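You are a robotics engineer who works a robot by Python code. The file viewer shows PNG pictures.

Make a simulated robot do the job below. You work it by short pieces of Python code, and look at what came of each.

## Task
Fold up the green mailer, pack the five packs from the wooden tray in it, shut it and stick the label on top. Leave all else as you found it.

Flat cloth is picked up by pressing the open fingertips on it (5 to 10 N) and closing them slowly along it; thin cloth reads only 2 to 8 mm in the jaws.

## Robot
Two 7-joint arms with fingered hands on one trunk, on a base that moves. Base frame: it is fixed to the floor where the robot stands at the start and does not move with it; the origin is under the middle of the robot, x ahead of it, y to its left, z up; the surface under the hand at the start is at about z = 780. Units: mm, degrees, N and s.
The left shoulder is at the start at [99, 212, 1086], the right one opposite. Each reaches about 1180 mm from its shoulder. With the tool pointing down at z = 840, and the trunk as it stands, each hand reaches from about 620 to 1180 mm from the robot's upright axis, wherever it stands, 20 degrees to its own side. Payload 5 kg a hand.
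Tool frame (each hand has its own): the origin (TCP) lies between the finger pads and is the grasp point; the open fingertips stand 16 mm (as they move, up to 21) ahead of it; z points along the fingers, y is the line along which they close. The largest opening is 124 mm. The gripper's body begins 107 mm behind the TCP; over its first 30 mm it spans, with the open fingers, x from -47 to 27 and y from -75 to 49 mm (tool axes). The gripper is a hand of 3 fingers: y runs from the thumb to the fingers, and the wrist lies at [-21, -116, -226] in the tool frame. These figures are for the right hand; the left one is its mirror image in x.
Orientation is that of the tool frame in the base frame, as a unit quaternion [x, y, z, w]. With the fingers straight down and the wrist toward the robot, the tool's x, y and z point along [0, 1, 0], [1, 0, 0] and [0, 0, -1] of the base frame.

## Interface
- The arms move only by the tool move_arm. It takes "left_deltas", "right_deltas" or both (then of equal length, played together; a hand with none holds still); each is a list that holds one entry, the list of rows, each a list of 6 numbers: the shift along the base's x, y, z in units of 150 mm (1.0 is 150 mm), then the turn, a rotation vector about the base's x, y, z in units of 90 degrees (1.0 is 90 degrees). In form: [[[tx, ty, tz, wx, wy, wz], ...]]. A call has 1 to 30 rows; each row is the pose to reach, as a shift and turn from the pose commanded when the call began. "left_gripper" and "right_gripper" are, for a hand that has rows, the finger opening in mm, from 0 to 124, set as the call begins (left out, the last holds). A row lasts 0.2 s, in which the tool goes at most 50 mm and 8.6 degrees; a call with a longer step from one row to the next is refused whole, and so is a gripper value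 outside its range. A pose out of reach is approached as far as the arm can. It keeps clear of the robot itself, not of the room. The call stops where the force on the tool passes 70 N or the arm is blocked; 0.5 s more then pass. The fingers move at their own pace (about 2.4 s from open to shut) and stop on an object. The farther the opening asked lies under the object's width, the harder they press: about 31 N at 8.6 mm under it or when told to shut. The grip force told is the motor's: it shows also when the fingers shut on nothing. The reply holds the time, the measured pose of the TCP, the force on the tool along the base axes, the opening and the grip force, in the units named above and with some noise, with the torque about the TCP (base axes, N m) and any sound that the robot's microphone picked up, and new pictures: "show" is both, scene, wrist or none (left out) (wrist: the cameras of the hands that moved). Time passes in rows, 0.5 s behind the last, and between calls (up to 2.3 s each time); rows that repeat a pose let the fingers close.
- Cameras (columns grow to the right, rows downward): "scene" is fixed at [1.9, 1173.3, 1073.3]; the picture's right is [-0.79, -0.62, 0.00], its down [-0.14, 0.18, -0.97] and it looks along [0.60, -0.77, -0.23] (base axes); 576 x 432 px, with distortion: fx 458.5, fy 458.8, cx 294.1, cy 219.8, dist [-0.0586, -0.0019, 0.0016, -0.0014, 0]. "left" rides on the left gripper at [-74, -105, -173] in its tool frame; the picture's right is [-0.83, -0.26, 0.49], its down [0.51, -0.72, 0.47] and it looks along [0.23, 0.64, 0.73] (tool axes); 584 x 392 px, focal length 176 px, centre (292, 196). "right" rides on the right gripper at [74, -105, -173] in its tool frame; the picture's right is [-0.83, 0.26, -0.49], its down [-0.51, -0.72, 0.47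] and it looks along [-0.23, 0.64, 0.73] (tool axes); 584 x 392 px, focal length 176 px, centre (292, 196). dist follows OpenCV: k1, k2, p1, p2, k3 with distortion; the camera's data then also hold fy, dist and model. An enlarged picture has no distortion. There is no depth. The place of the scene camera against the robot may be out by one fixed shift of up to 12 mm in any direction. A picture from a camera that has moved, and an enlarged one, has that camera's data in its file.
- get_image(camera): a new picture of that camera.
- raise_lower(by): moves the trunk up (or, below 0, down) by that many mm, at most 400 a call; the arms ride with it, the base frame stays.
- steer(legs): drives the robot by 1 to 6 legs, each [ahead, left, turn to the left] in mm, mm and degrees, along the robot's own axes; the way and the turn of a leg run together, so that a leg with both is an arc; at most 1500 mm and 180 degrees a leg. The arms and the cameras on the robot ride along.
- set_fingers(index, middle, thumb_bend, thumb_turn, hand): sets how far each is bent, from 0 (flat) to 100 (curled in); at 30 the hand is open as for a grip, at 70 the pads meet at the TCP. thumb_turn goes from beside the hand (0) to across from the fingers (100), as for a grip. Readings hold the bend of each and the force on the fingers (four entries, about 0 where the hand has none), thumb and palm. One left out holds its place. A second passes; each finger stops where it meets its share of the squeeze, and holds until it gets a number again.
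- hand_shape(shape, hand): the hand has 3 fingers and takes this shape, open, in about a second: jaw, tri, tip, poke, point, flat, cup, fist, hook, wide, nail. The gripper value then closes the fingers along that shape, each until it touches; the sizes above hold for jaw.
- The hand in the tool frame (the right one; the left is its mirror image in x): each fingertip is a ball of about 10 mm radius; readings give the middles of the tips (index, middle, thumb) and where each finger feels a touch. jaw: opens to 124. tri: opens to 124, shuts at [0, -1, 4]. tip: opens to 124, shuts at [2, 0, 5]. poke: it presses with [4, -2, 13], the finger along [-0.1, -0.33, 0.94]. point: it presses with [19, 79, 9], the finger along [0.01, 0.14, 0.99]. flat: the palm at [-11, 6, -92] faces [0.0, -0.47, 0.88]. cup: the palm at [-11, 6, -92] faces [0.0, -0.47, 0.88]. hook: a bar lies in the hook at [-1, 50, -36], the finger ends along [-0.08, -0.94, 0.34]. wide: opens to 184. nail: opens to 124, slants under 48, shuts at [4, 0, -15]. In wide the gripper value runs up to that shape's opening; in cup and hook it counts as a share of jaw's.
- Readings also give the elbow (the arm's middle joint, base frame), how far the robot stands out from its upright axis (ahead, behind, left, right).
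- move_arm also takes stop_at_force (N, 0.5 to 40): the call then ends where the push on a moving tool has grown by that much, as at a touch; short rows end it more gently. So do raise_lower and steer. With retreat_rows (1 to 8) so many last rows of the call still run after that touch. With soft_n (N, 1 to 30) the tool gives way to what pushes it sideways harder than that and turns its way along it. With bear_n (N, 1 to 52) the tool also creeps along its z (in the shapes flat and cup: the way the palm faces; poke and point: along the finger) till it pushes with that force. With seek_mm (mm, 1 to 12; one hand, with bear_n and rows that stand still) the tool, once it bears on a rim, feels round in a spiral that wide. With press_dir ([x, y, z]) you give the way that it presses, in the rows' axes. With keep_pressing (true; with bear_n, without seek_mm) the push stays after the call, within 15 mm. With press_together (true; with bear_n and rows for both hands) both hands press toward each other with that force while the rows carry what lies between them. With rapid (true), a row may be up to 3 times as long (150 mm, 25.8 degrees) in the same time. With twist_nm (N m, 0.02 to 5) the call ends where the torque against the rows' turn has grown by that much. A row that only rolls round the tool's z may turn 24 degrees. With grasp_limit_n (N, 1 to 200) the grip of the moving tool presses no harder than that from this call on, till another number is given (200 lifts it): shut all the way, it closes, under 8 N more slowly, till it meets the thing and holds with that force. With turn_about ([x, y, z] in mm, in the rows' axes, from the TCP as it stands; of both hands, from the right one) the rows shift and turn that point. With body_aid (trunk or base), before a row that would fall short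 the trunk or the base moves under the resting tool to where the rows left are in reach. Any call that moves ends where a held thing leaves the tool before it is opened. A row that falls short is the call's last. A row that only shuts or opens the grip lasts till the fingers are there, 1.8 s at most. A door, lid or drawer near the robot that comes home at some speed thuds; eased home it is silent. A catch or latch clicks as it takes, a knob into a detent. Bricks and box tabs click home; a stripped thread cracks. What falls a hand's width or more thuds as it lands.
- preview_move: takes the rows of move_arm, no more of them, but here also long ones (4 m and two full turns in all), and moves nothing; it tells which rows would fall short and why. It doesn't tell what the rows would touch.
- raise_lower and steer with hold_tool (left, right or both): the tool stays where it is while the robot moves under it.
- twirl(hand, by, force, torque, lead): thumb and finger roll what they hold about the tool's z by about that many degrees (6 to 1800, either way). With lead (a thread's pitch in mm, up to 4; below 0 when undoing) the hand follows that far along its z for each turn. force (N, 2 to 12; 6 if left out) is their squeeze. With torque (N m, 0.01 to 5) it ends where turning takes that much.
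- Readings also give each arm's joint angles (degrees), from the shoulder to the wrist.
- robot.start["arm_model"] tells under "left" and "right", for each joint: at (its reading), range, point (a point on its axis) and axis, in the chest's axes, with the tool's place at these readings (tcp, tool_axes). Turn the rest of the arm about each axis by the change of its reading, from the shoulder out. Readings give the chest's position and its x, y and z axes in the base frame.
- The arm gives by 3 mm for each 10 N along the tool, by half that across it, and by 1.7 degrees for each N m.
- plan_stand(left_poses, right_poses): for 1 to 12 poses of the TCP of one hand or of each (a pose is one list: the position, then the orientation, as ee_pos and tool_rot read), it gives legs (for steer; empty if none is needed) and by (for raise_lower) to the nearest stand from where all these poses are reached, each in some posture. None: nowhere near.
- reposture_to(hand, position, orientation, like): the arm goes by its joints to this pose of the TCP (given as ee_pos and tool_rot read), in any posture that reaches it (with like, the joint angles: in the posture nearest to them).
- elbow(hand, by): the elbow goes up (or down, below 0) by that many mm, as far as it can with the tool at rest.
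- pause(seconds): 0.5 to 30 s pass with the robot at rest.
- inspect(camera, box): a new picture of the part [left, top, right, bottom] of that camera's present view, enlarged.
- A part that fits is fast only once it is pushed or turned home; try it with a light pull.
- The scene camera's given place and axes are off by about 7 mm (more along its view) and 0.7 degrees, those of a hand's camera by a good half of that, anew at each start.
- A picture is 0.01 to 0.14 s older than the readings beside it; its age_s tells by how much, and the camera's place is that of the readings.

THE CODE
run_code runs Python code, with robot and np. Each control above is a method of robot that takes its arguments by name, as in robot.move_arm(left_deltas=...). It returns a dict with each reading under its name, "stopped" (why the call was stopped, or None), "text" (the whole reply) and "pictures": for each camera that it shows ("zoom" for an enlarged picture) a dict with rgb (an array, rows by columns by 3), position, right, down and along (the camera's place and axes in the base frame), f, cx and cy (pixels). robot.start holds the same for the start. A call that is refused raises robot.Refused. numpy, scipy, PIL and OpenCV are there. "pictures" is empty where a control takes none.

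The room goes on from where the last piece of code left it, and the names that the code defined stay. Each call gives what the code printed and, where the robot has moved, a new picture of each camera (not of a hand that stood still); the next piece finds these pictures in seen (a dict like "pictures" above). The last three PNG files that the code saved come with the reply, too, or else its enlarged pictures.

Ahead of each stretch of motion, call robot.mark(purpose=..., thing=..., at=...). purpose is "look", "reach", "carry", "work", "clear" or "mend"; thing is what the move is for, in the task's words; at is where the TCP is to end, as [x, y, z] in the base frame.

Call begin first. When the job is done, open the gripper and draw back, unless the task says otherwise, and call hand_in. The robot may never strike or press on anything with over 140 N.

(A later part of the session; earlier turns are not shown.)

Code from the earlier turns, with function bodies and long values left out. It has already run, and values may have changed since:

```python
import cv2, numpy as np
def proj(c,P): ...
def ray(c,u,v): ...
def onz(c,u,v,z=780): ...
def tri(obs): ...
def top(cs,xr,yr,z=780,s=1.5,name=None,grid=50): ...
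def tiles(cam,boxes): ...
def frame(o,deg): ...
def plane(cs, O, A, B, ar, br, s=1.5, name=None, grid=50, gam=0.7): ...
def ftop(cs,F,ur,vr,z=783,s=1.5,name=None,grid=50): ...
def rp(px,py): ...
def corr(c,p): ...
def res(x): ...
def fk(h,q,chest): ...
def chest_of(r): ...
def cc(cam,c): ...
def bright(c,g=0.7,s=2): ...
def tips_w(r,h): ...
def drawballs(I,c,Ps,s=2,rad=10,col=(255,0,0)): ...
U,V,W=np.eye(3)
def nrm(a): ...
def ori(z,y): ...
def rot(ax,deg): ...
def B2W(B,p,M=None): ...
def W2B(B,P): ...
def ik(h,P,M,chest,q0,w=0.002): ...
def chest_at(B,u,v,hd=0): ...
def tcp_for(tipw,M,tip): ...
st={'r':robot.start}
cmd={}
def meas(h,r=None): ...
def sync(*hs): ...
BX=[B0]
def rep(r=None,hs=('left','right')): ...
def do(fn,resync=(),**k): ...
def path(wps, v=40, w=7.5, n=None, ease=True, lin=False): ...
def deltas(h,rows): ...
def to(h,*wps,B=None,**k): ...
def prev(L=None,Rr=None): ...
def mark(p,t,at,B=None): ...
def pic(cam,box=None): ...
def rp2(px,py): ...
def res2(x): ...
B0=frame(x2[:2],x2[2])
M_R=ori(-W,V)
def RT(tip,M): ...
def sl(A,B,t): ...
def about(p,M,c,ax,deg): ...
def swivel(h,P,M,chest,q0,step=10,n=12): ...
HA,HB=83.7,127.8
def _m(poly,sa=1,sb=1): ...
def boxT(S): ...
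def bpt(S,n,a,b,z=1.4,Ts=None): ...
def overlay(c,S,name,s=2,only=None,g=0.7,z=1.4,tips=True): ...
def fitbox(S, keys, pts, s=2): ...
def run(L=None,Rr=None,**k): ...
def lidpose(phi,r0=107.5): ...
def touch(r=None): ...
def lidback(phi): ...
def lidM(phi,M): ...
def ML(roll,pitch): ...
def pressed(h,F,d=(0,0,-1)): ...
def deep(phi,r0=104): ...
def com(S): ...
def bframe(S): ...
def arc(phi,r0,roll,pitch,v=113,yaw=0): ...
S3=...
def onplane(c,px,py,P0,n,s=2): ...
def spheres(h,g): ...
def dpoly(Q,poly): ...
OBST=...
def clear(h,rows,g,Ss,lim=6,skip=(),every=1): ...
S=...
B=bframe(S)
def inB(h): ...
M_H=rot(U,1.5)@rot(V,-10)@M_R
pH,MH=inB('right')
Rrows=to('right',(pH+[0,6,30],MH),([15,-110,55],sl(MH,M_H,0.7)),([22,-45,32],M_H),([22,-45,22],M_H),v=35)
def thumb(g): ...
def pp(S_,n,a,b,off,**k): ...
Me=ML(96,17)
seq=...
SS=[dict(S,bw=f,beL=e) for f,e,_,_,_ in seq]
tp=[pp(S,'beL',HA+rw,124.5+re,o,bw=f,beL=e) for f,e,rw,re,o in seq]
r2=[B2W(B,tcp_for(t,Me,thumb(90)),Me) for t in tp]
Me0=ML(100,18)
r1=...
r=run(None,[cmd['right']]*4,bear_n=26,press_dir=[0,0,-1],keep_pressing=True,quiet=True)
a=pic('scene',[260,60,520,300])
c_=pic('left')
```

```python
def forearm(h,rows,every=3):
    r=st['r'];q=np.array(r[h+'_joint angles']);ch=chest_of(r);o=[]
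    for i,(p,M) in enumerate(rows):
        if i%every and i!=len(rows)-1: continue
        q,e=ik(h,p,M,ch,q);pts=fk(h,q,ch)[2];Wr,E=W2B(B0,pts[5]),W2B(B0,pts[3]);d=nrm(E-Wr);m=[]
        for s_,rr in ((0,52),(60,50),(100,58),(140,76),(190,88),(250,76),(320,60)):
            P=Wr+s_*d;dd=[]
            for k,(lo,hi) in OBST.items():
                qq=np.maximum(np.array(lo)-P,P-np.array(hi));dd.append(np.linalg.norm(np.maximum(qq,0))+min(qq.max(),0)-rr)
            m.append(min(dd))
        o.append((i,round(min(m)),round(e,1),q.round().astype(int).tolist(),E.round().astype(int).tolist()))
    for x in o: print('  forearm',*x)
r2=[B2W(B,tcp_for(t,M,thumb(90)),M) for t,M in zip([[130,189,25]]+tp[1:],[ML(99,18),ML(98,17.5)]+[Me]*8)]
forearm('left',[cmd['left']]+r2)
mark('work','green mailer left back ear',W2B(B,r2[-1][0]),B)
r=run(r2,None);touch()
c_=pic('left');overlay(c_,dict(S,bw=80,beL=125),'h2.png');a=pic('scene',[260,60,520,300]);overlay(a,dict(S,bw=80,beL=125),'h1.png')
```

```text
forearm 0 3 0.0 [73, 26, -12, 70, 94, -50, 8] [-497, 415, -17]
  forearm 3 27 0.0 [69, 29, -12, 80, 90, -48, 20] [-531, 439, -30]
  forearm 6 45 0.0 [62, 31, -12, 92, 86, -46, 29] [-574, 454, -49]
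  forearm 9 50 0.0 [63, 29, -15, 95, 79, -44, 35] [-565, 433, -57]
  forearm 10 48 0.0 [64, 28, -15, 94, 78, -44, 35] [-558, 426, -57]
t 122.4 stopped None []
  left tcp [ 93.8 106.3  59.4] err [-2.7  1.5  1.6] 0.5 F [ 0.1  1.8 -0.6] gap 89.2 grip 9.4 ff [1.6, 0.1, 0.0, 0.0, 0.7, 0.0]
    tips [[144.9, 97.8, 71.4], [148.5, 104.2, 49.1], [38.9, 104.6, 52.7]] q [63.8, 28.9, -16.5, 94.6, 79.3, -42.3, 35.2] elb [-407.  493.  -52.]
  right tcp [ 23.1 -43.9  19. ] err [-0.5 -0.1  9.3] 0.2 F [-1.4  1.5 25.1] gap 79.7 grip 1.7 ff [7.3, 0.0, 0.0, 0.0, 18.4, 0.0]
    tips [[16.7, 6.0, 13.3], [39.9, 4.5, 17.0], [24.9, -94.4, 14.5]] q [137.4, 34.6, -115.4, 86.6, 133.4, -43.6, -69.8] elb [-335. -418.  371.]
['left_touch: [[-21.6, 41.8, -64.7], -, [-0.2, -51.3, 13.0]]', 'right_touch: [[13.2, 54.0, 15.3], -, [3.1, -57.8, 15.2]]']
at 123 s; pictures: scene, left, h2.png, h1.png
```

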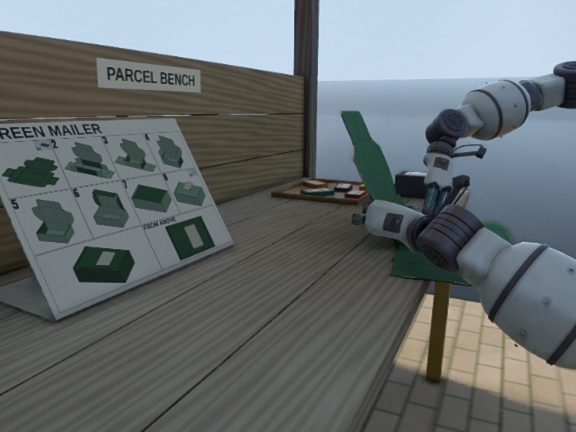

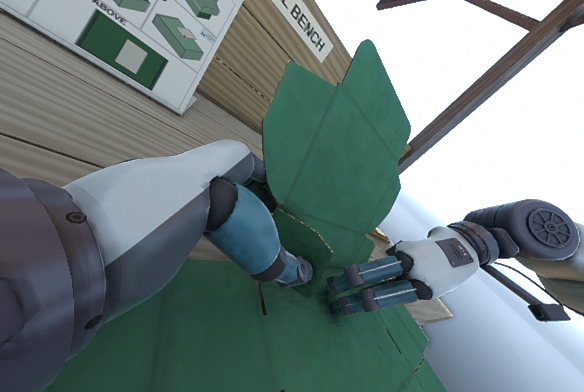

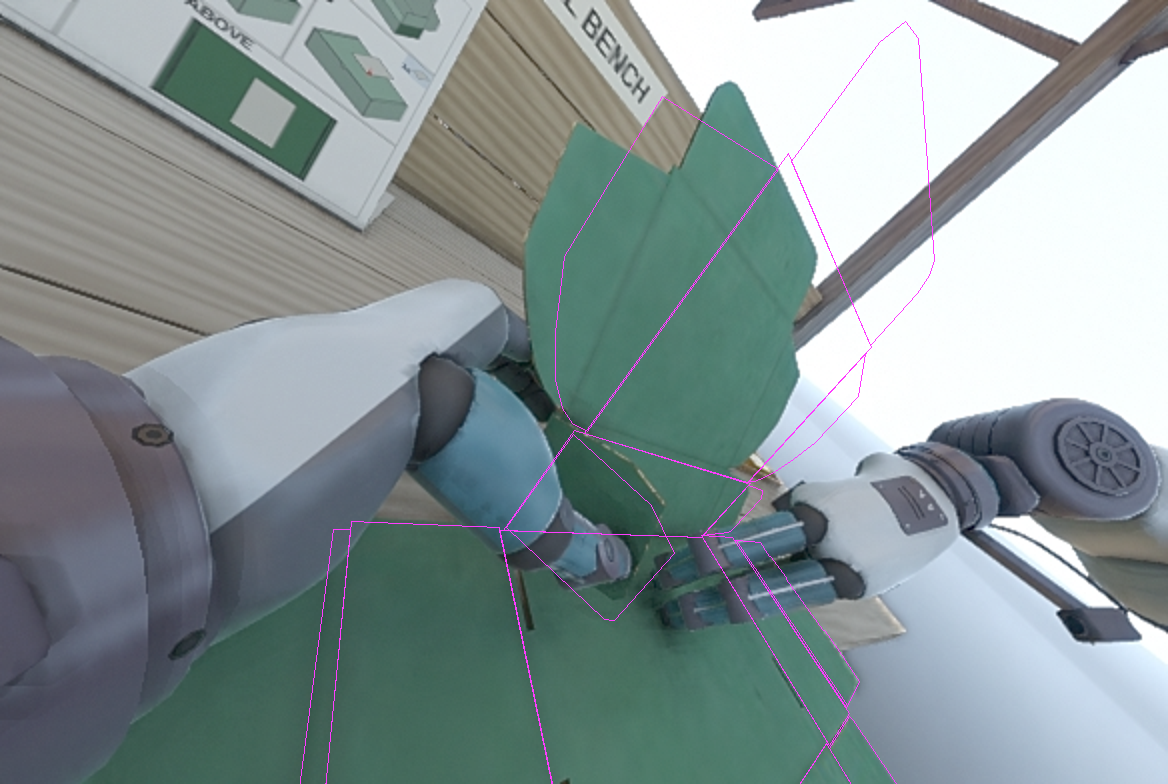

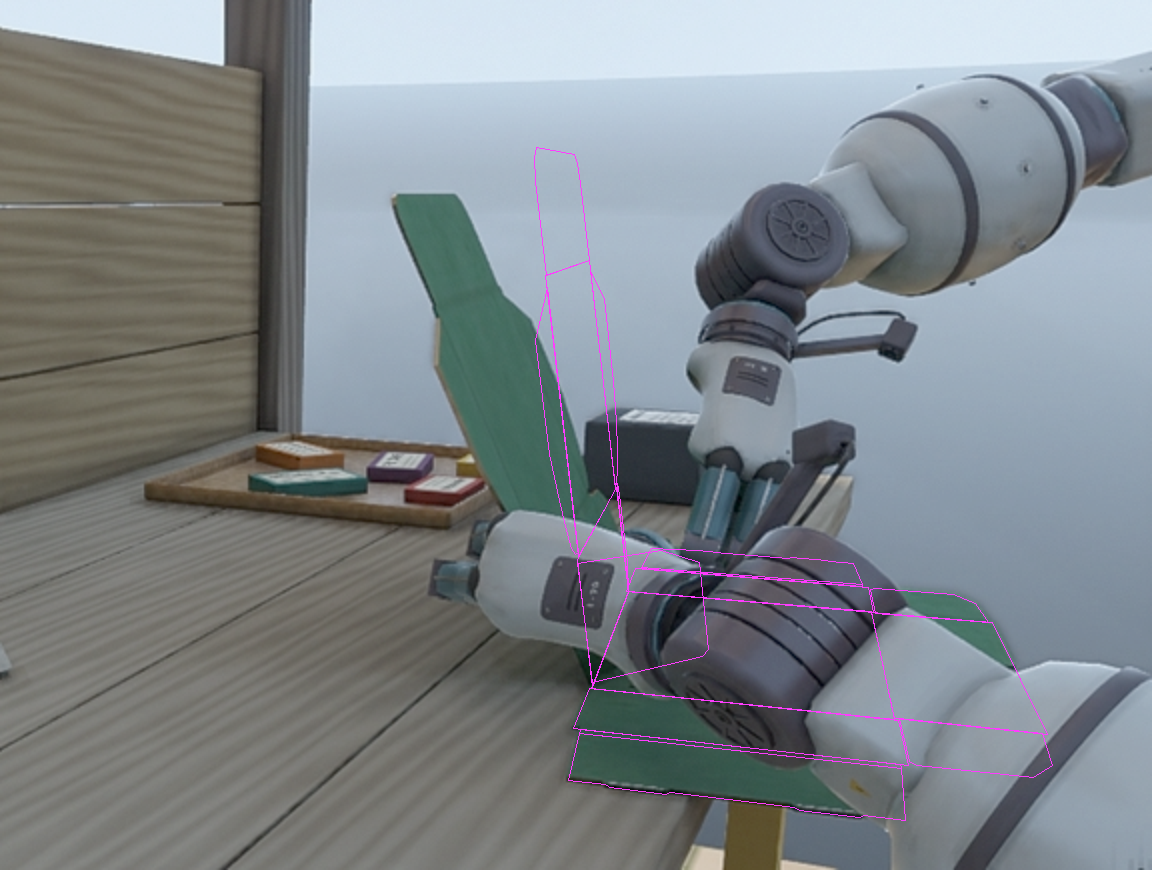

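```python
Me2=ML(93,14)
tq=pp(S,'beL',HA+40,124.5+54,-11.5,bw=85,beL=150);print(tq)
rows=to('left',(tcp_for(tq,Me2,thumb(28)),Me2),n=6)
clear('left',rows,list(np.linspace(80,28,6)),[dict(S,bw=f,beL=e) for f,e in zip(np.linspace(68,85,6),np.linspace(124,150,6))])
```

```text
[50.4 83.5 44.5]
0 [-16. 111.  57.] beL:tT+0o dL:iMP3+1o
1 [-20. 106.  54.] beL:tT+0o dL:iMP3+4o
2 [-24. 102.  52.] beL:tT+0o
3 [-28.  98.  50.] beL:tT+0o
4 [-32.  94.  48.] bw:iT+1o beL:tT+0o
5 [-34.  92.  46.] bw:iT-2o beL:tT-1o
at 123 s; pictures: none, as the robot has not moved
```

```python
mark('work','green mailer left back ear',W2B(B,rows[-1][0]),B)
r=run(rows+[rows[-1]]*4,None,lg=28,grasp_limit_n=10);touch()
c_=pic('left');overlay(c_,dict(S,bw=87,beL=150),'h2.png');a=pic('scene',[260,60,520,300]);overlay(a,dict(S,bw=87,beL=150),'h1.png')
```

```text
t 125.2 stopped None []
  left tcp [71.5 87.  46.9] err [-2.9  0.9  0.5] 0.4 F [2.  1.9 0.5] gap 32.3 grip 4.9 ff [2.1, 0.1, 0.1, 0.1, 0.9, 0.0]
    tips [[95.7, 79.4, 54.5], [98.0, 86.1, 32.5], [46.7, 84.7, 45.7]] q [60.7, 27.7, -16.7, 97.9, 75.7, -40.5, 41.4] elb [-424.  483.  -69.]
  right tcp [ 23.1 -43.8  18.6] err [-0.4 -0.   8.9] 0.2 F [-2.1  1.1 25.2] gap 76.9 grip 0.8 ff [8.1, 0.0, 0.0, 0.0, 17.4, 0.0]
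    tips [[16.1, 6.9, 14.5], [39.8, 4.7, 16.7], [24.7, -95.2, 15.4]] q [137.3, 34.7, -115.2, 86.6, 133.5, -43.6, -70.0] elb [-336. -418.  368.]
['left_touch: [[-9.0, 16.5, 3.3], -, [-1.9, -15.9, 8.8]]', 'right_touch: [[13.2, 52.3, 14.7], -, [2.3, -57.9, 15.3]]']
at 125 s; pictures: scene, left, h2.png, h1.png
```

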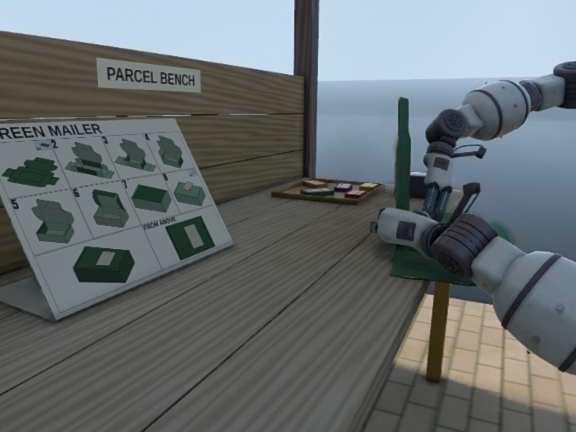

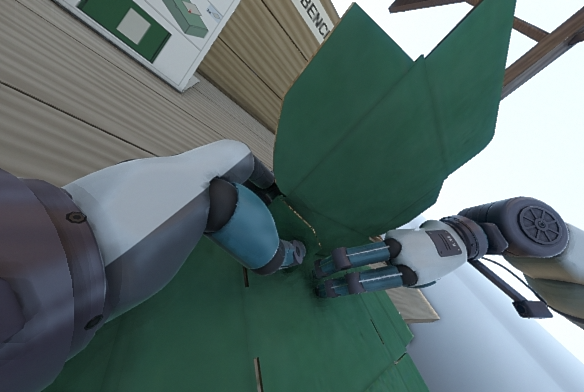

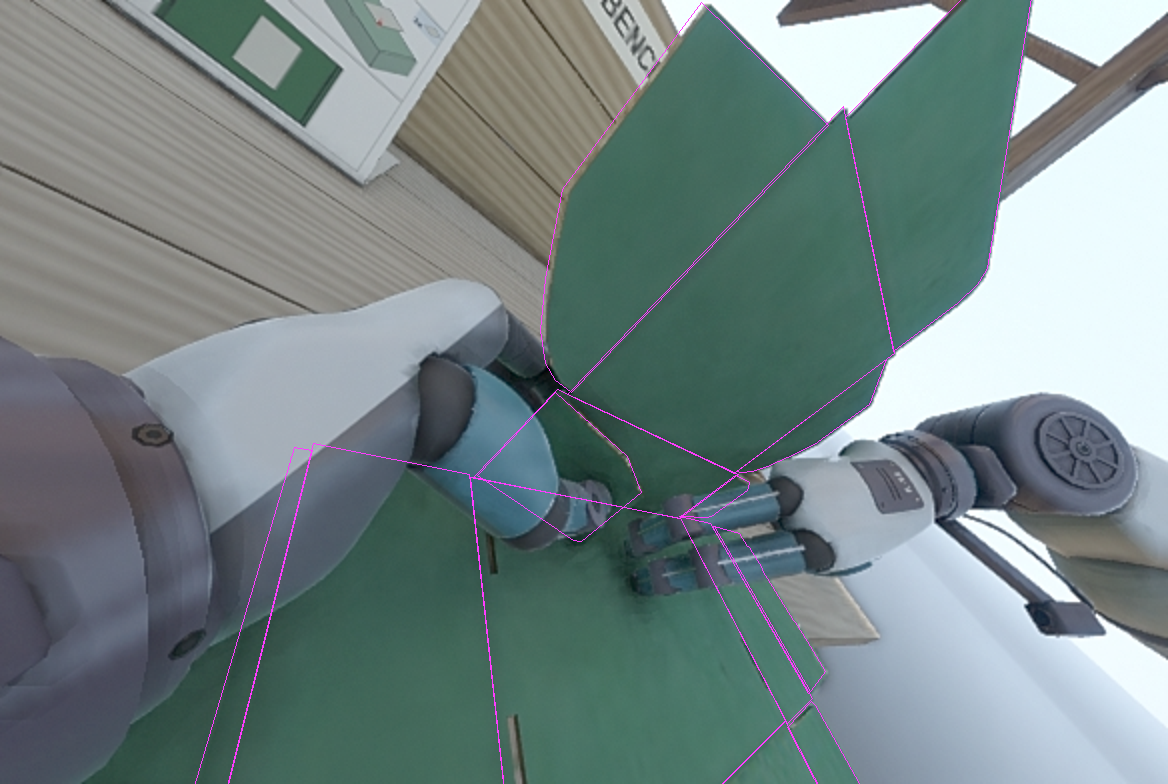

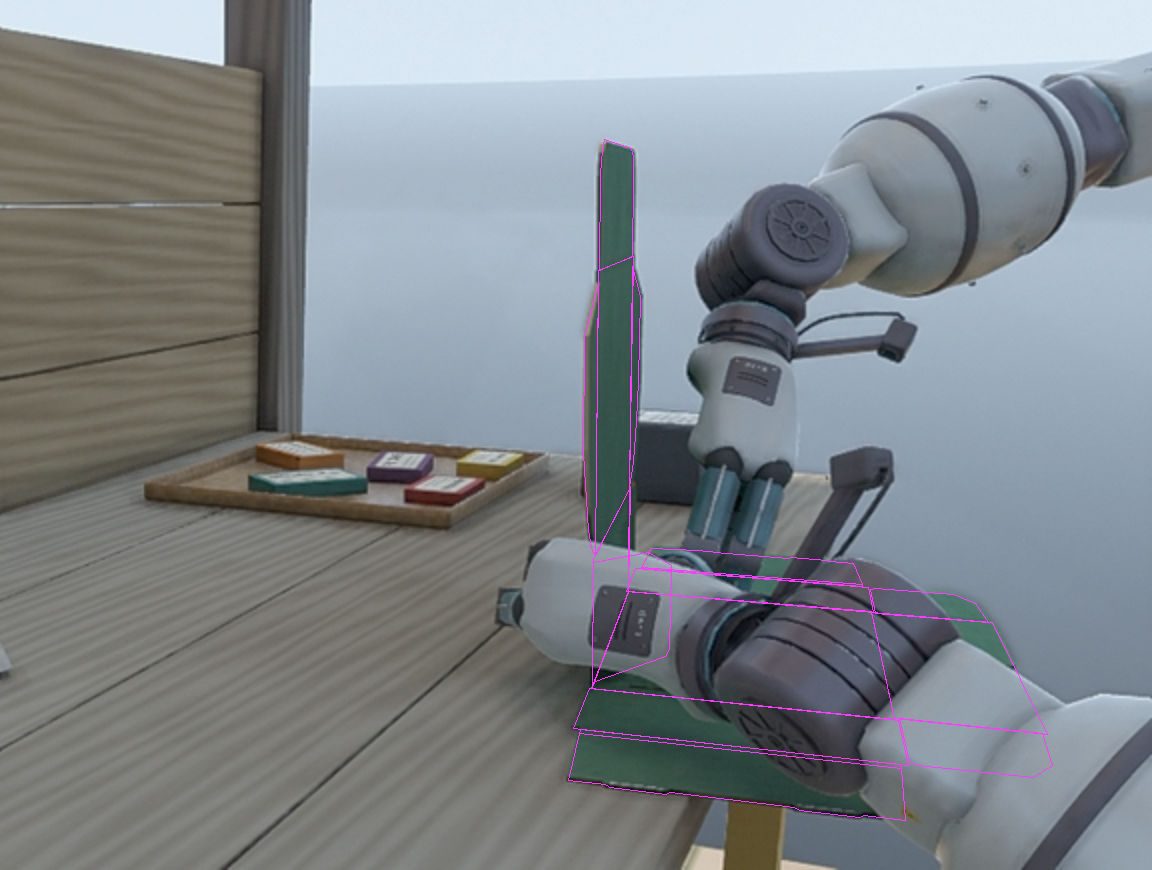

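```python
Lix=np.array([-9.5,71.3,4.5])
def MY(roll,pitch,yaw): return rot(W,yaw+1e-9)@ML(roll,pitch)
out1=to('left',([76,100,48],Me2),([80,135,52],ML(93,16)),([80,175,58],ML(92,18)),v=14)
Mf=MY(82,-10,12)
out2=path([out1[-1]]+[B2W(B,*w_) for w_ in (([40,235,66],ML(90,16)),([-150,215,55],MY(86,8,6)),(tcp_for([-196,120,0],Mf,Lix),Mf),(tcp_for([-186,45,-24],Mf,Lix),Mf),(tcp_for([-150,20,-22],Mf,Lix),Mf))],v=38)
Sx=dict(S,bw=73,beL=85)
clear('left',out2,124,Sx);forearm('left',out1+out2,4);prev(out1+out2)
```

```text
0 [-48. 197.  61.] 
1 [-70. 227.  65.] 
2 [-105.  238.   66.] 
3 [-143.  236.   65.] 
4 [-180.  229.   63.] 
5 [-216.  218.   61.] 
6 [-251.  204.   58.] 
7 [-283.  185.   53.] 
8 [-312.  163.   43.] 
9 [-337.  138.   30.] feL:mD-11i
10 [-359.  110.   16.] 
11 [-374.   79.    2.] 
12 [-375.   44.  -12.] 
13 [-364.   10.  -23.] 
14 [-335.  -13.  -24.] 
15 [-318.  -20.  -22.] 
  forearm 0 44 0.0 [61, 28, -17, 97, 76, -41, 41] [-577, 428, -67]
  forearm 4 57 0.0 [61, 32, -14, 97, 80, -44, 38] [-583, 458, -51]
  forearm 8 77 0.0 [60, 36, -11, 98, 84, -46, 38] [-599, 487, -39]
  forearm 12 185 0.0 [38, 40, 3, 116, 84, -43, 47] [-739, 519, -60]
  forearm 16 318 0.0 [17, 28, 8, 134, 74, -36, 54] [-892, 439, -104]
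  forearm 20 392 0.0 [7, 15, -8, 134, 74, -20, 41] [-981, 333, -117]
  forearm 23 336 0.0 [15, 5, -11, 127, 62, -25, 44] [-925, 244, -153]
every row is in reach
left fingertips at the last pose, as now bent (base frame): [[186.0, 115.0, 763.0], [185.0, 111.0, 740.0], [143.0, 90.0, 762.0]]
at 125 s; pictures: scene
```

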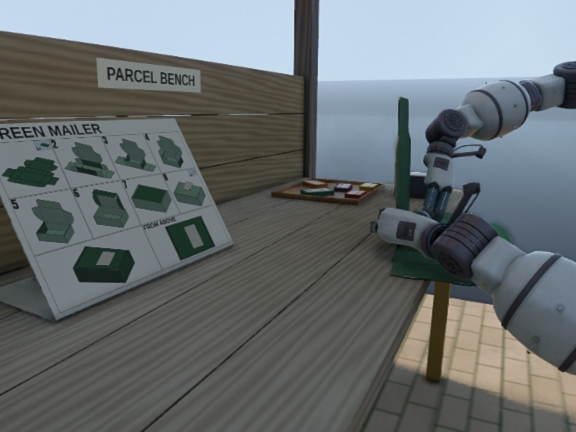

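```python
Mf=MY(80,-10,8)
out2=path([out1[-1]]+[B2W(B,*w_) for w_ in (([30,238,66],ML(90,16)),([-130,262,58],MY(86,10,4)),(tcp_for([-140,250,15],MY(83,0,6),Lix),MY(83,0,6)),(tcp_for([-149,215,-26],Mf,Lix),Mf),(tcp_for([-149,30,-22],Mf,Lix),Mf))],v=38)
clear('left',out2,124,Sx);forearm('left',out2,5);prev(out1+out2)
```

```text
0 [-49. 196.  60.] 
1 [-72. 224.  65.] 
2 [-105.  239.   66.] 
3 [-141.  244.   65.] 
4 [-178.  245.   64.] 
5 [-214.  245.   62.] 
6 [-251.  242.   59.] 
7 [-286.  238.   51.] 
8 [-318.  231.   35.] 
9 [-338.  214.   11.] 
10 [-340.  192.  -17.] 
11 [-342.  158.  -24.] 
12 [-341.  122.  -24.] 
13 [-337.   85.  -23.] 
14 [-330.   49.  -22.] 
15 [-323.   13.  -21.] 
16 [-319.   -5.  -20.] 
  forearm 0 77 0.0 [59, 36, -11, 98, 83, -47, 38] [-600, 485, -41]
  forearm 5 217 0.0 [32, 39, 8, 119, 86, -45, 46] [-776, 520, -62]
  forearm 10 343 0.0 [11, 20, 12, 126, 98, -39, 32] [-948, 382, -114]
  forearm 15 328 0.0 [15, 3, -4, 128, 71, -37, 40] [-926, 231, -153]
  forearm 16 324 0.0 [16, 1, -5, 127, 68, -37, 40] [-921, 216, -155]
every row is in reach
left fingertips at the last pose, as now bent (base frame): [[181.0, 127.0, 765.0], [180.0, 123.0, 742.0], [137.0, 106.0, 766.0]]
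at 125 s; pictures: scene
```

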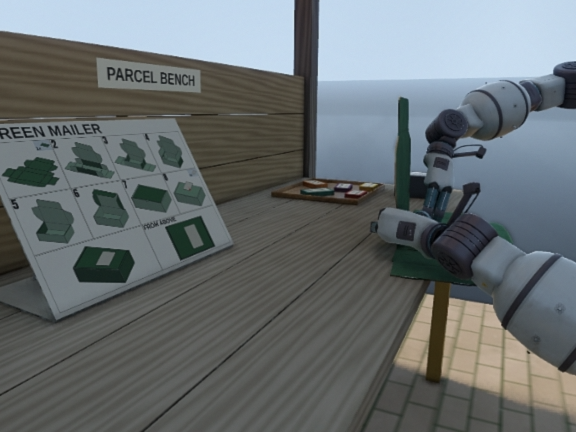

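```python
mark('clear','green mailer left back ear',[80,175,58],B)
r=run(out1,None,lg=124,quiet=True);rep(r,('left',))
c_=pic('left');overlay(c_,Sx,'h2.png')
mark('reach','green mailer front wall',W2B(B,out2[-1][0]),B)
r=run(out2,None);touch()
a=pic('scene',[300,80,576,310]);overlay(a,Sx,'h1.png')
```

```text
t 127.9 stopped None []
  left tcp [ 78.2 175.9  57.9] err [-1.8  0.9 -0.1] 0.3 F [-0.6 -0.3 -0.6] gap 122.9 grip 0.0 ff [0.0, 0.0, 0.0, 0.1, 0.0, 0.0]
    tips [[147.7, 169.0, 66.1], [150.3, 174.4, 45.2], [6.3, 174.3, 54.6]] q [60.6, 34.6, -12.5, 96.9, 82.5, -45.7, 37.7] elb [-432.  539.  -43.]
t 131.9 stopped None []
  left tcp [-221.5   25.1  -22.5] err [-0.7  0.2 -2.7] 0.3 F [ 0.6 -0.   0. ] gap 122.9 grip 0.1 ff [0.1, 0.0, 0.0, 0.0, 0.1, 0.1]
    tips [[-151.5, 30.6, -26.7], [-152.8, 25.3, -47.8], [-291.5, 14.5, -9.6]] q [17.1, 12.2, -12.1, 127.3, 66.0, -24.7, 48.9] elb [-765.  404. -148.]
  right tcp [ 23.1 -43.9  18.6] err [-0.5 -0.1  8.9] 0.2 F [-1.1  0.3 26.5] gap 76.9 grip 0.6 ff [7.6, 0.0, 0.1, 0.0, 17.6, 0.1]
    tips [[16.1, 6.8, 14.6], [39.8, 4.6, 16.8], [26.0, -95.9, 15.5]] q [137.3, 34.7, -115.2, 86.6, 133.6, -43.6, -70.0] elb [-334. -417.  369.]
['right_touch: [[13.2, 53.6, 15.0], -, [3.2, -58.5, 14.9]]']
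at 132 s; pictures: scene, left, h2.png, h1.png
```

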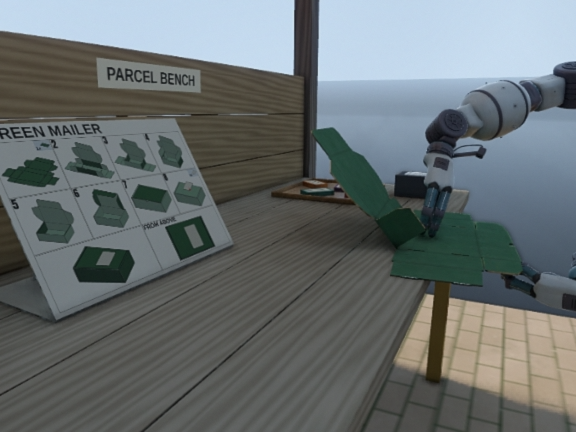

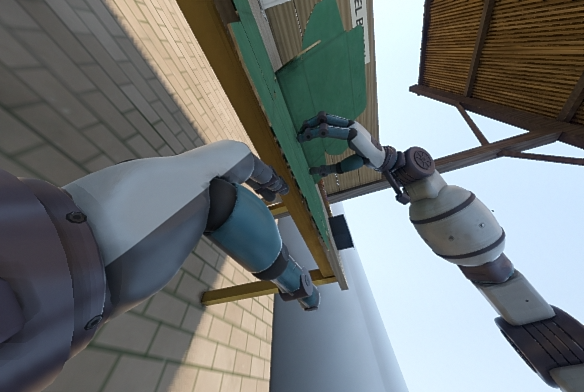

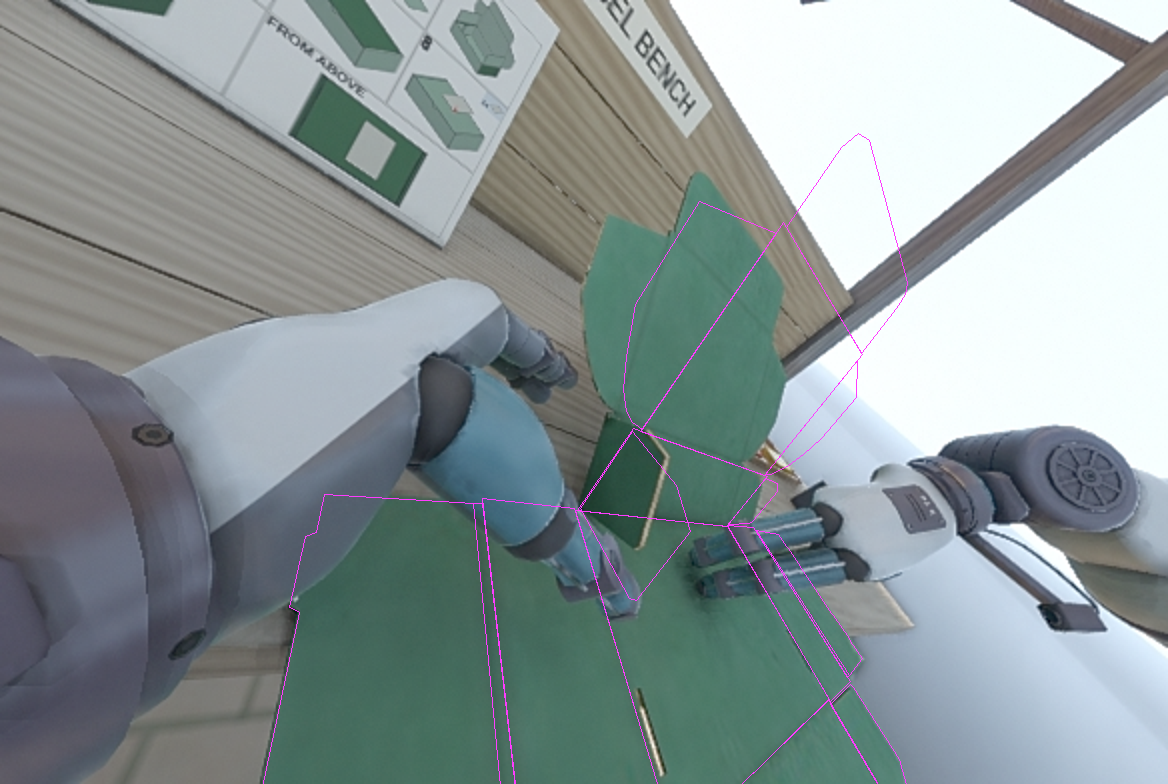

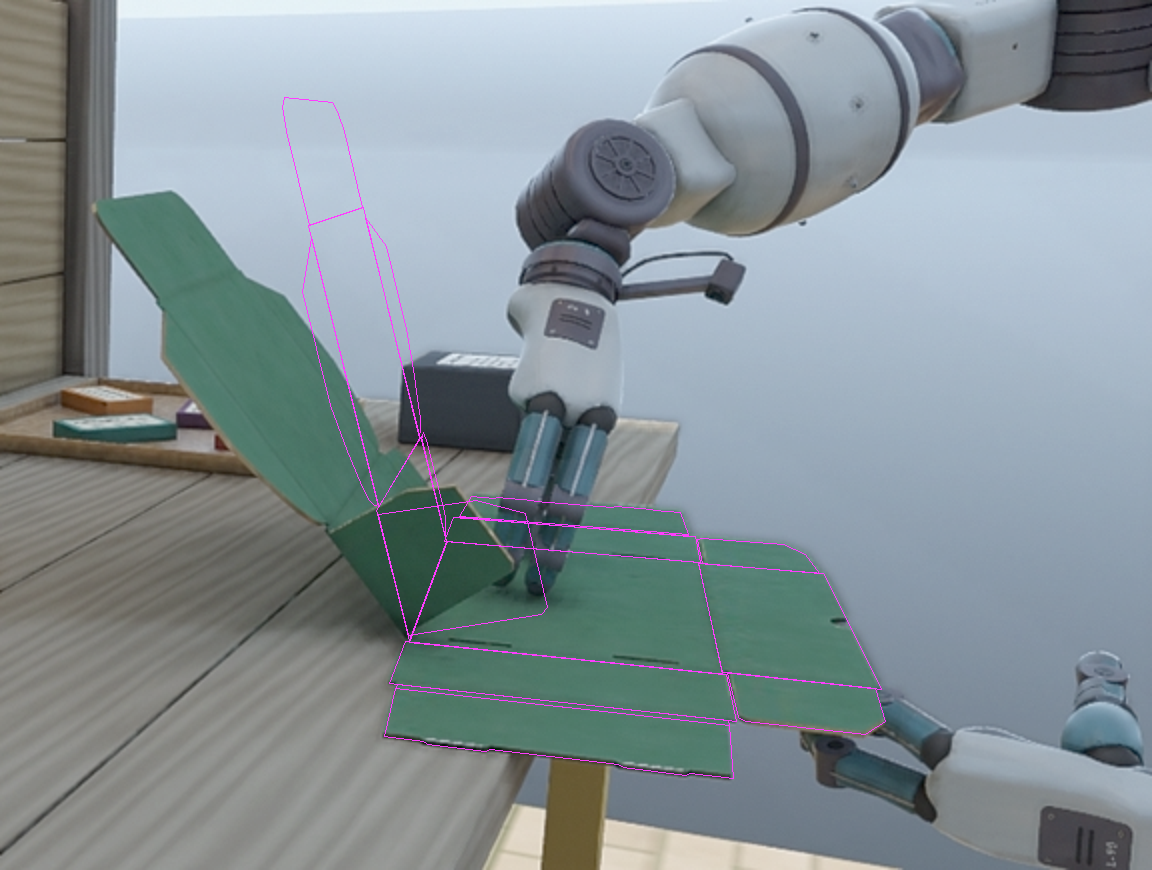

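```python
S=fitbox(dict(S,bw=52,beL=82),['bw','beL','lid'],[(a,'beL',156.5,180,416,489),(a,'beL',144.3,204.2,458,488),(a,'beL',90,204.2,514,567),(a,'tuck',393.7,106.7,96,207),(a,'lid',327,117.4,160,305),(c_,'beL',144.3,204.2,668,458),(c_,'beL',90,204.2,643,546)])
Lmx=np.array([16.4,72,4.9])
def fwpose(phi):
    t=np.clip(phi/90,0,1);M=MY(80,-10+22*t,8+12*t)
    best=None
    # index tip at radius 64; push the hand out until no sphere is inside the wall
    e=np.array([-np.cos(np.radians(phi)),0,np.sin(np.radians(phi))]);n=np.array([-np.sin(np.radians(phi)),0,-np.cos(np.radians(phi))])
    c=np.array([-HA,30-10*t,1.4]);tip=Lix if phi<100 else Lix+(Lmx-Lix)*min(1,(phi-100)/30)
    r0=64 if phi<100 else 64-8*min(1,(phi-100)/30)
    p=c+r0*e-M@tip
    nm,P,rr=spheres('left',124);Q=p+P@M.T-c;ok=(Q@e<80)&(Q@e>0)&(Q[:,1]+c[1]<210)
    p=p+n*np.max((rr+1.4-Q@n)[ok])
    return p,M
fs=[2,8,16,25,35,46,58,70,82,94,105,115,124,131]
rf=[B2W(B,*fwpose(f)) for f in fs];rf2=[B2W(B,*fwpose(f)) for f in (134,137,140,143,146)]
clear('left',rf+rf2,124,[dict(S,fw=f) for f in fs+[134,137,140,143,146]],lim=4);prev(rf+rf2)
def handgap(Lp,gl,Rp,gr):
    n1,P1,r1_=spheres('left',gl);n2,P2,r2_=spheres('right',gr)
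    D=np.linalg.norm((Lp[0]+P1@Lp[1].T)[:,None]-(Rp[0]+P2@Rp[1].T),axis=-1)-r1_[:,None]-r2_;i,j=np.unravel_index(D.argmin(),D.shape);return round(D.min()),n1[i],n2[j]
print([handgap(x,124,meas('right'),78) for x in (rf+rf2)[9::2]])
```

```text
{'bw': np.float64(50.7), 'beL': np.float64(76.6), 'lid': np.float64(-0.7)} res mm [-3.5  0.8 -0.2 -0.9  1.5 -0.4 -0.4  0.8 -0.4 -2.5  0.5  0.3 -0.8  2.8]
0 [-318.   -5.   -6.] fw:iD-0o
1 [-319.   -7.    1.] fw:iD-0o
2 [-318.   -9.   10.] fw:iD-0o
3 [-316.  -11.   21.] fw:iD-0o
4 [-311.  -14.   32.] fw:iD-0o
5 [-304.  -16.   43.] fw:iD-0o
6 [-293.  -18.   53.] fw:iT-0o
7 [-282.  -20.   61.] fw:iT-0o
8 [-268.  -22.   67.] fw:iT-0o
9 [-255.  -23.   70.] fw:iT-0o
10 [-244.  -22.   74.] fw:mD-0o
11 [-234.  -22.   79.] fw:mD-0o
12 [-223.  -22.   81.] fw:mD-0o
13 [-215.  -22.   81.] fw:mD-0o
14 [-213.  -21.   79.] fw:mD-0o
15 [-210.  -21.   77.] fw:mD-0o
16 [-208.  -21.   76.] fw:mD-0o
17 [-205.  -20.   74.] fw:mD-0o
18 [-203.  -20.   72.] fw:mD-0o
every row is in reach
left fingertips at the last pose, as now bent (base frame): [[329.0, 175.0, 846.0], [325.0, 176.0, 824.0], [223.0, 82.0, 863.0]]
[(69, 'iT', 'iMP6'), (48, 'iT', 'iMP3'), (30, 'iT', 'iMP6'), (25, 'iT', 'iMP6'), (20, 'iT', 'iMP6')]
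at 132 s; pictures: scene
```

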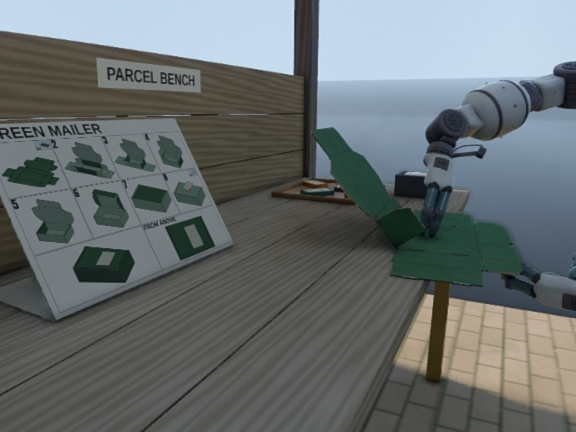

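```python
mark('work','green mailer front wall',fwpose(140)[0],B)
r=run([B2W(B,fwpose(2)[0]-[0,0,7],fwpose(2)[1])]+rf,None);touch()
if not r['stopped']:
    r=run(rf2,None,stop_at_force=7);touch()
a=pic('scene',[320,150,560,330]);overlay(a,dict(S,fw=140),'h1.png')
```

```text
t 135.4 stopped None []
  left tcp [-122.6   -4.6   80.3] err [-3.  -0.2 -0.3] 0.6 F [-3.7 -0.2  0.8] gap 122.0 grip 0.1 ff [0.0, 4.0, 0.0, 0.1, 0.0, 0.0]
    tips [[-55.1, 17.6, 76.7], [-61.2, 18.7, 53.7], [-187.2, -33.9, 92.0]] q [40.8, 11.5, -20.6, 135.4, 9.1, -60.0, 97.1] elb [-577.  369. -160.]
  right tcp [ 23.  -44.   18.6] err [-0.5 -0.2  8.9] 0.2 F [-0.7  0.6 23.5] gap 76.9 grip 0.4 ff [7.2, 0.0, 0.1, 0.0, 16.5, 0.0]
    tips [[16.1, 6.7, 14.6], [39.7, 4.5, 16.8], [26.0, -96.0, 15.5]] q [137.2, 34.7, -115.2, 86.6, 133.6, -43.5, -70.2] elb [-334. -417.  369.]
['left_touch: [-, [21.3, 77.3, 8.1], -]', 'right_touch: [[12.8, 53.3, 14.6], -, [2.2, -58.3, 14.5]]']
t 137.2 stopped stopped in row 5 (left hand): the force on the tool changed by as much as was asked; the commanded pose now lies on the row's line, as far along as the tool got []
  left tcp [-113.    -3.5   76.7] err [0. 0. 0.] 0.0 F [-7.4 -0.6  3.9] gap 122.0 grip 0.0 ff [0.0, 7.0, 0.0, 0.0, 0.0, 0.1]
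    tips [[-45.5, 18.6, 73.6], [-50.2, 20.0, 48.8], [-177.7, -32.9, 87.9]] q [41.5, 11.8, -20.6, 134.1, 9.3, -58.9, 97.3] elb [-567.  370. -160.]
  right tcp [ 22.3 -43.7  17.3] err [-1.3  0.   7.6] 0.2 F [ 0.3 -0.1 24. ] gap 76.9 grip 1.1 ff [7.9, 0.1, 0.1, 0.0, 17.0, 0.0]
    tips [[15.4, 7.0, 13.4], [39.1, 4.7, 15.6], [25.1, -95.7, 14.1]] q [137.3, 34.7, -115.2, 86.6, 133.5, -43.5, -70.1] elb [-334. -417.  369.]
['left_touch: [-, [22.3, 80.0, 7.0], -]', 'right_touch: [[13.4, 53.9, 14.7], -, [3.9, -57.4, 15.9]]']
at 137 s; pictures: scene, left, h1.png
```

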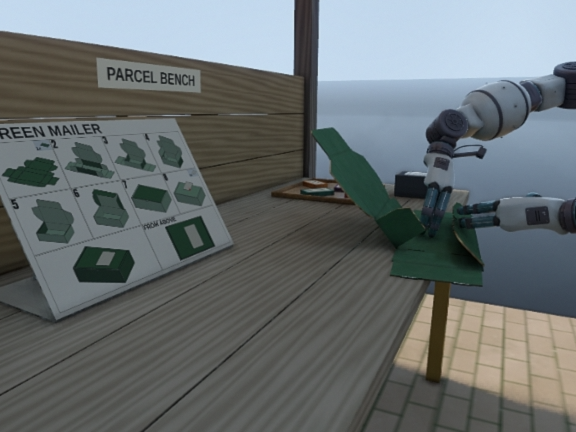

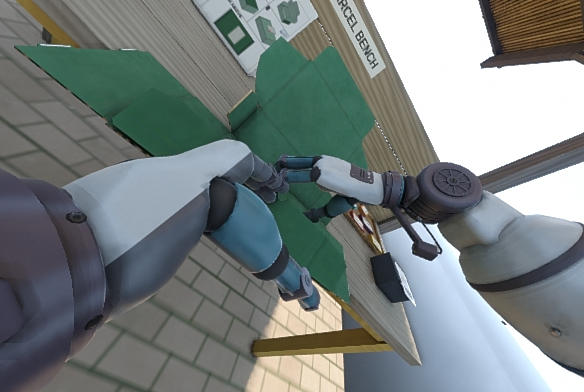

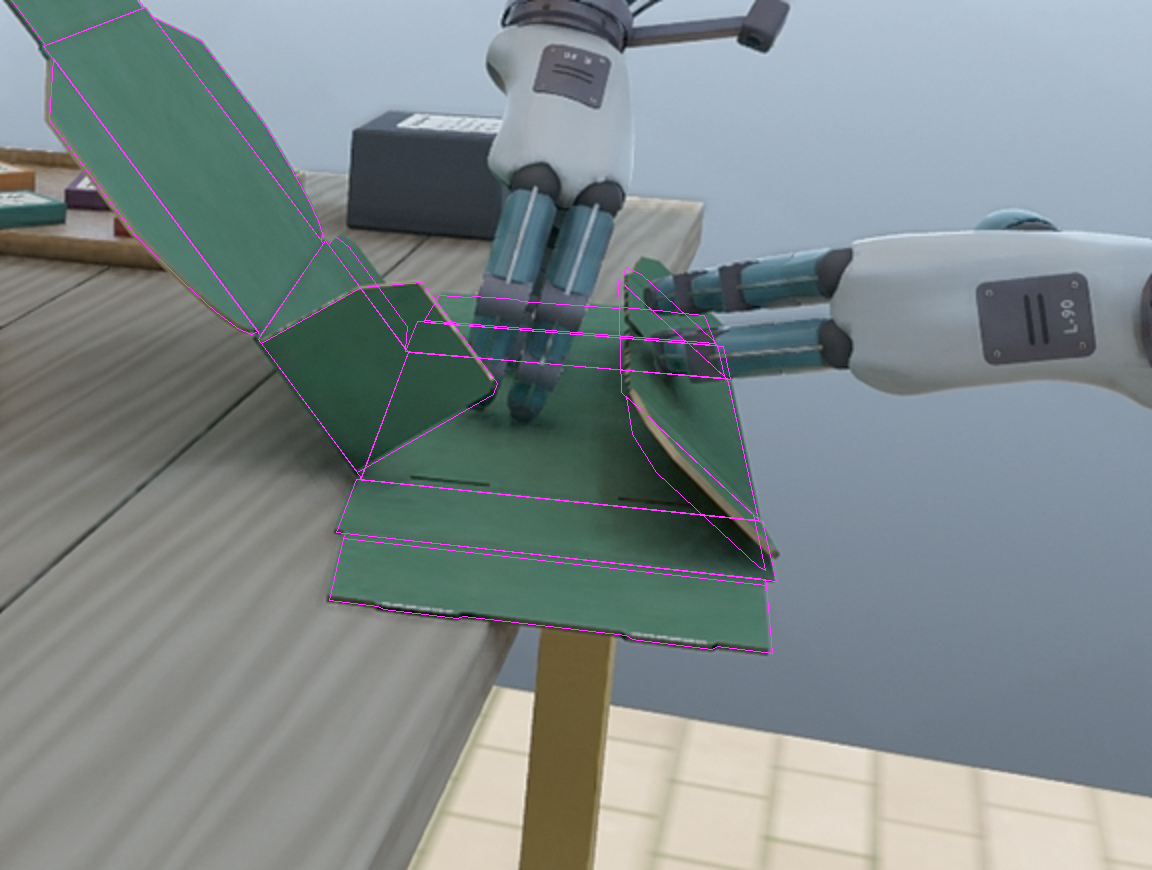

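```python
Mfe=MY(90,16,0)
back=[B2W(B,*fwpose(f)) for f in (138,128,116,103,90,78,68)]
side=path([back[-1],B2W(B,tcp_for([-135,110,58],MY(86,13,9),Lix),MY(86,13,9)),B2W(B,tcp_for([-135,186,54],Mfe,Lix),Mfe)],v=35)
Sx=dict(S,fw=75,feL=-7,feR=-7);clear('left',side,124,Sx)
mark('clear','green mailer front wall',W2B(B,side[-1][0]),B)
r=run(back+side,None);touch()
a=pic('scene',[320,150,560,330]);overlay(a,Sx,'h1.png');c_=pic('left');overlay(c_,Sx,'h2.png')
```

```text
0 [-290.   -5.   60.] 
1 [-301.   24.   58.] 
2 [-310.   55.   56.] 
3 [-317.   86.   54.] 
4 [-321.  117.   51.] 
5 [-324.  148.   48.] 
6 [-325.  164.   46.] 
t 140.5 stopped None []
  left tcp [-204.5  191.4   44.7] err [ 1.8 -1.5 -1.4] 0.4 F [-0.2 -0.7  0.6] gap 117.5 grip 0.0 ff [0.0, 0.1, 0.0, 0.0, 0.1, 0.1]
    tips [[-134.0, 185.8, 52.6], [-133.4, 191.1, 27.9], [-276.4, 188.7, 44.1]] q [19.8, 66.0, -7.0, 134.8, 65.4, -13.4, 71.2] elb [-630.  730.  104.]
  right tcp [ 22.5 -43.6  17.4] err [-1.   0.2  7.7] 0.2 F [-0.8  1.  25.5] gap 76.9 grip 1.0 ff [8.3, 0.0, 0.0, 0.0, 17.7, 0.0]
    tips [[15.7, 7.1, 13.4], [39.3, 4.8, 15.6], [25.4, -95.6, 14.2]] q [137.2, 34.7, -115.2, 86.6, 133.5, -43.5, -70.1] elb [-334. -417.  369.]
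['right_touch: [[12.9, 52.0, 14.7], -, [2.7, -58.9, 14.1]]']
at 141 s; pictures: scene, left, h1.png, h2.png
```

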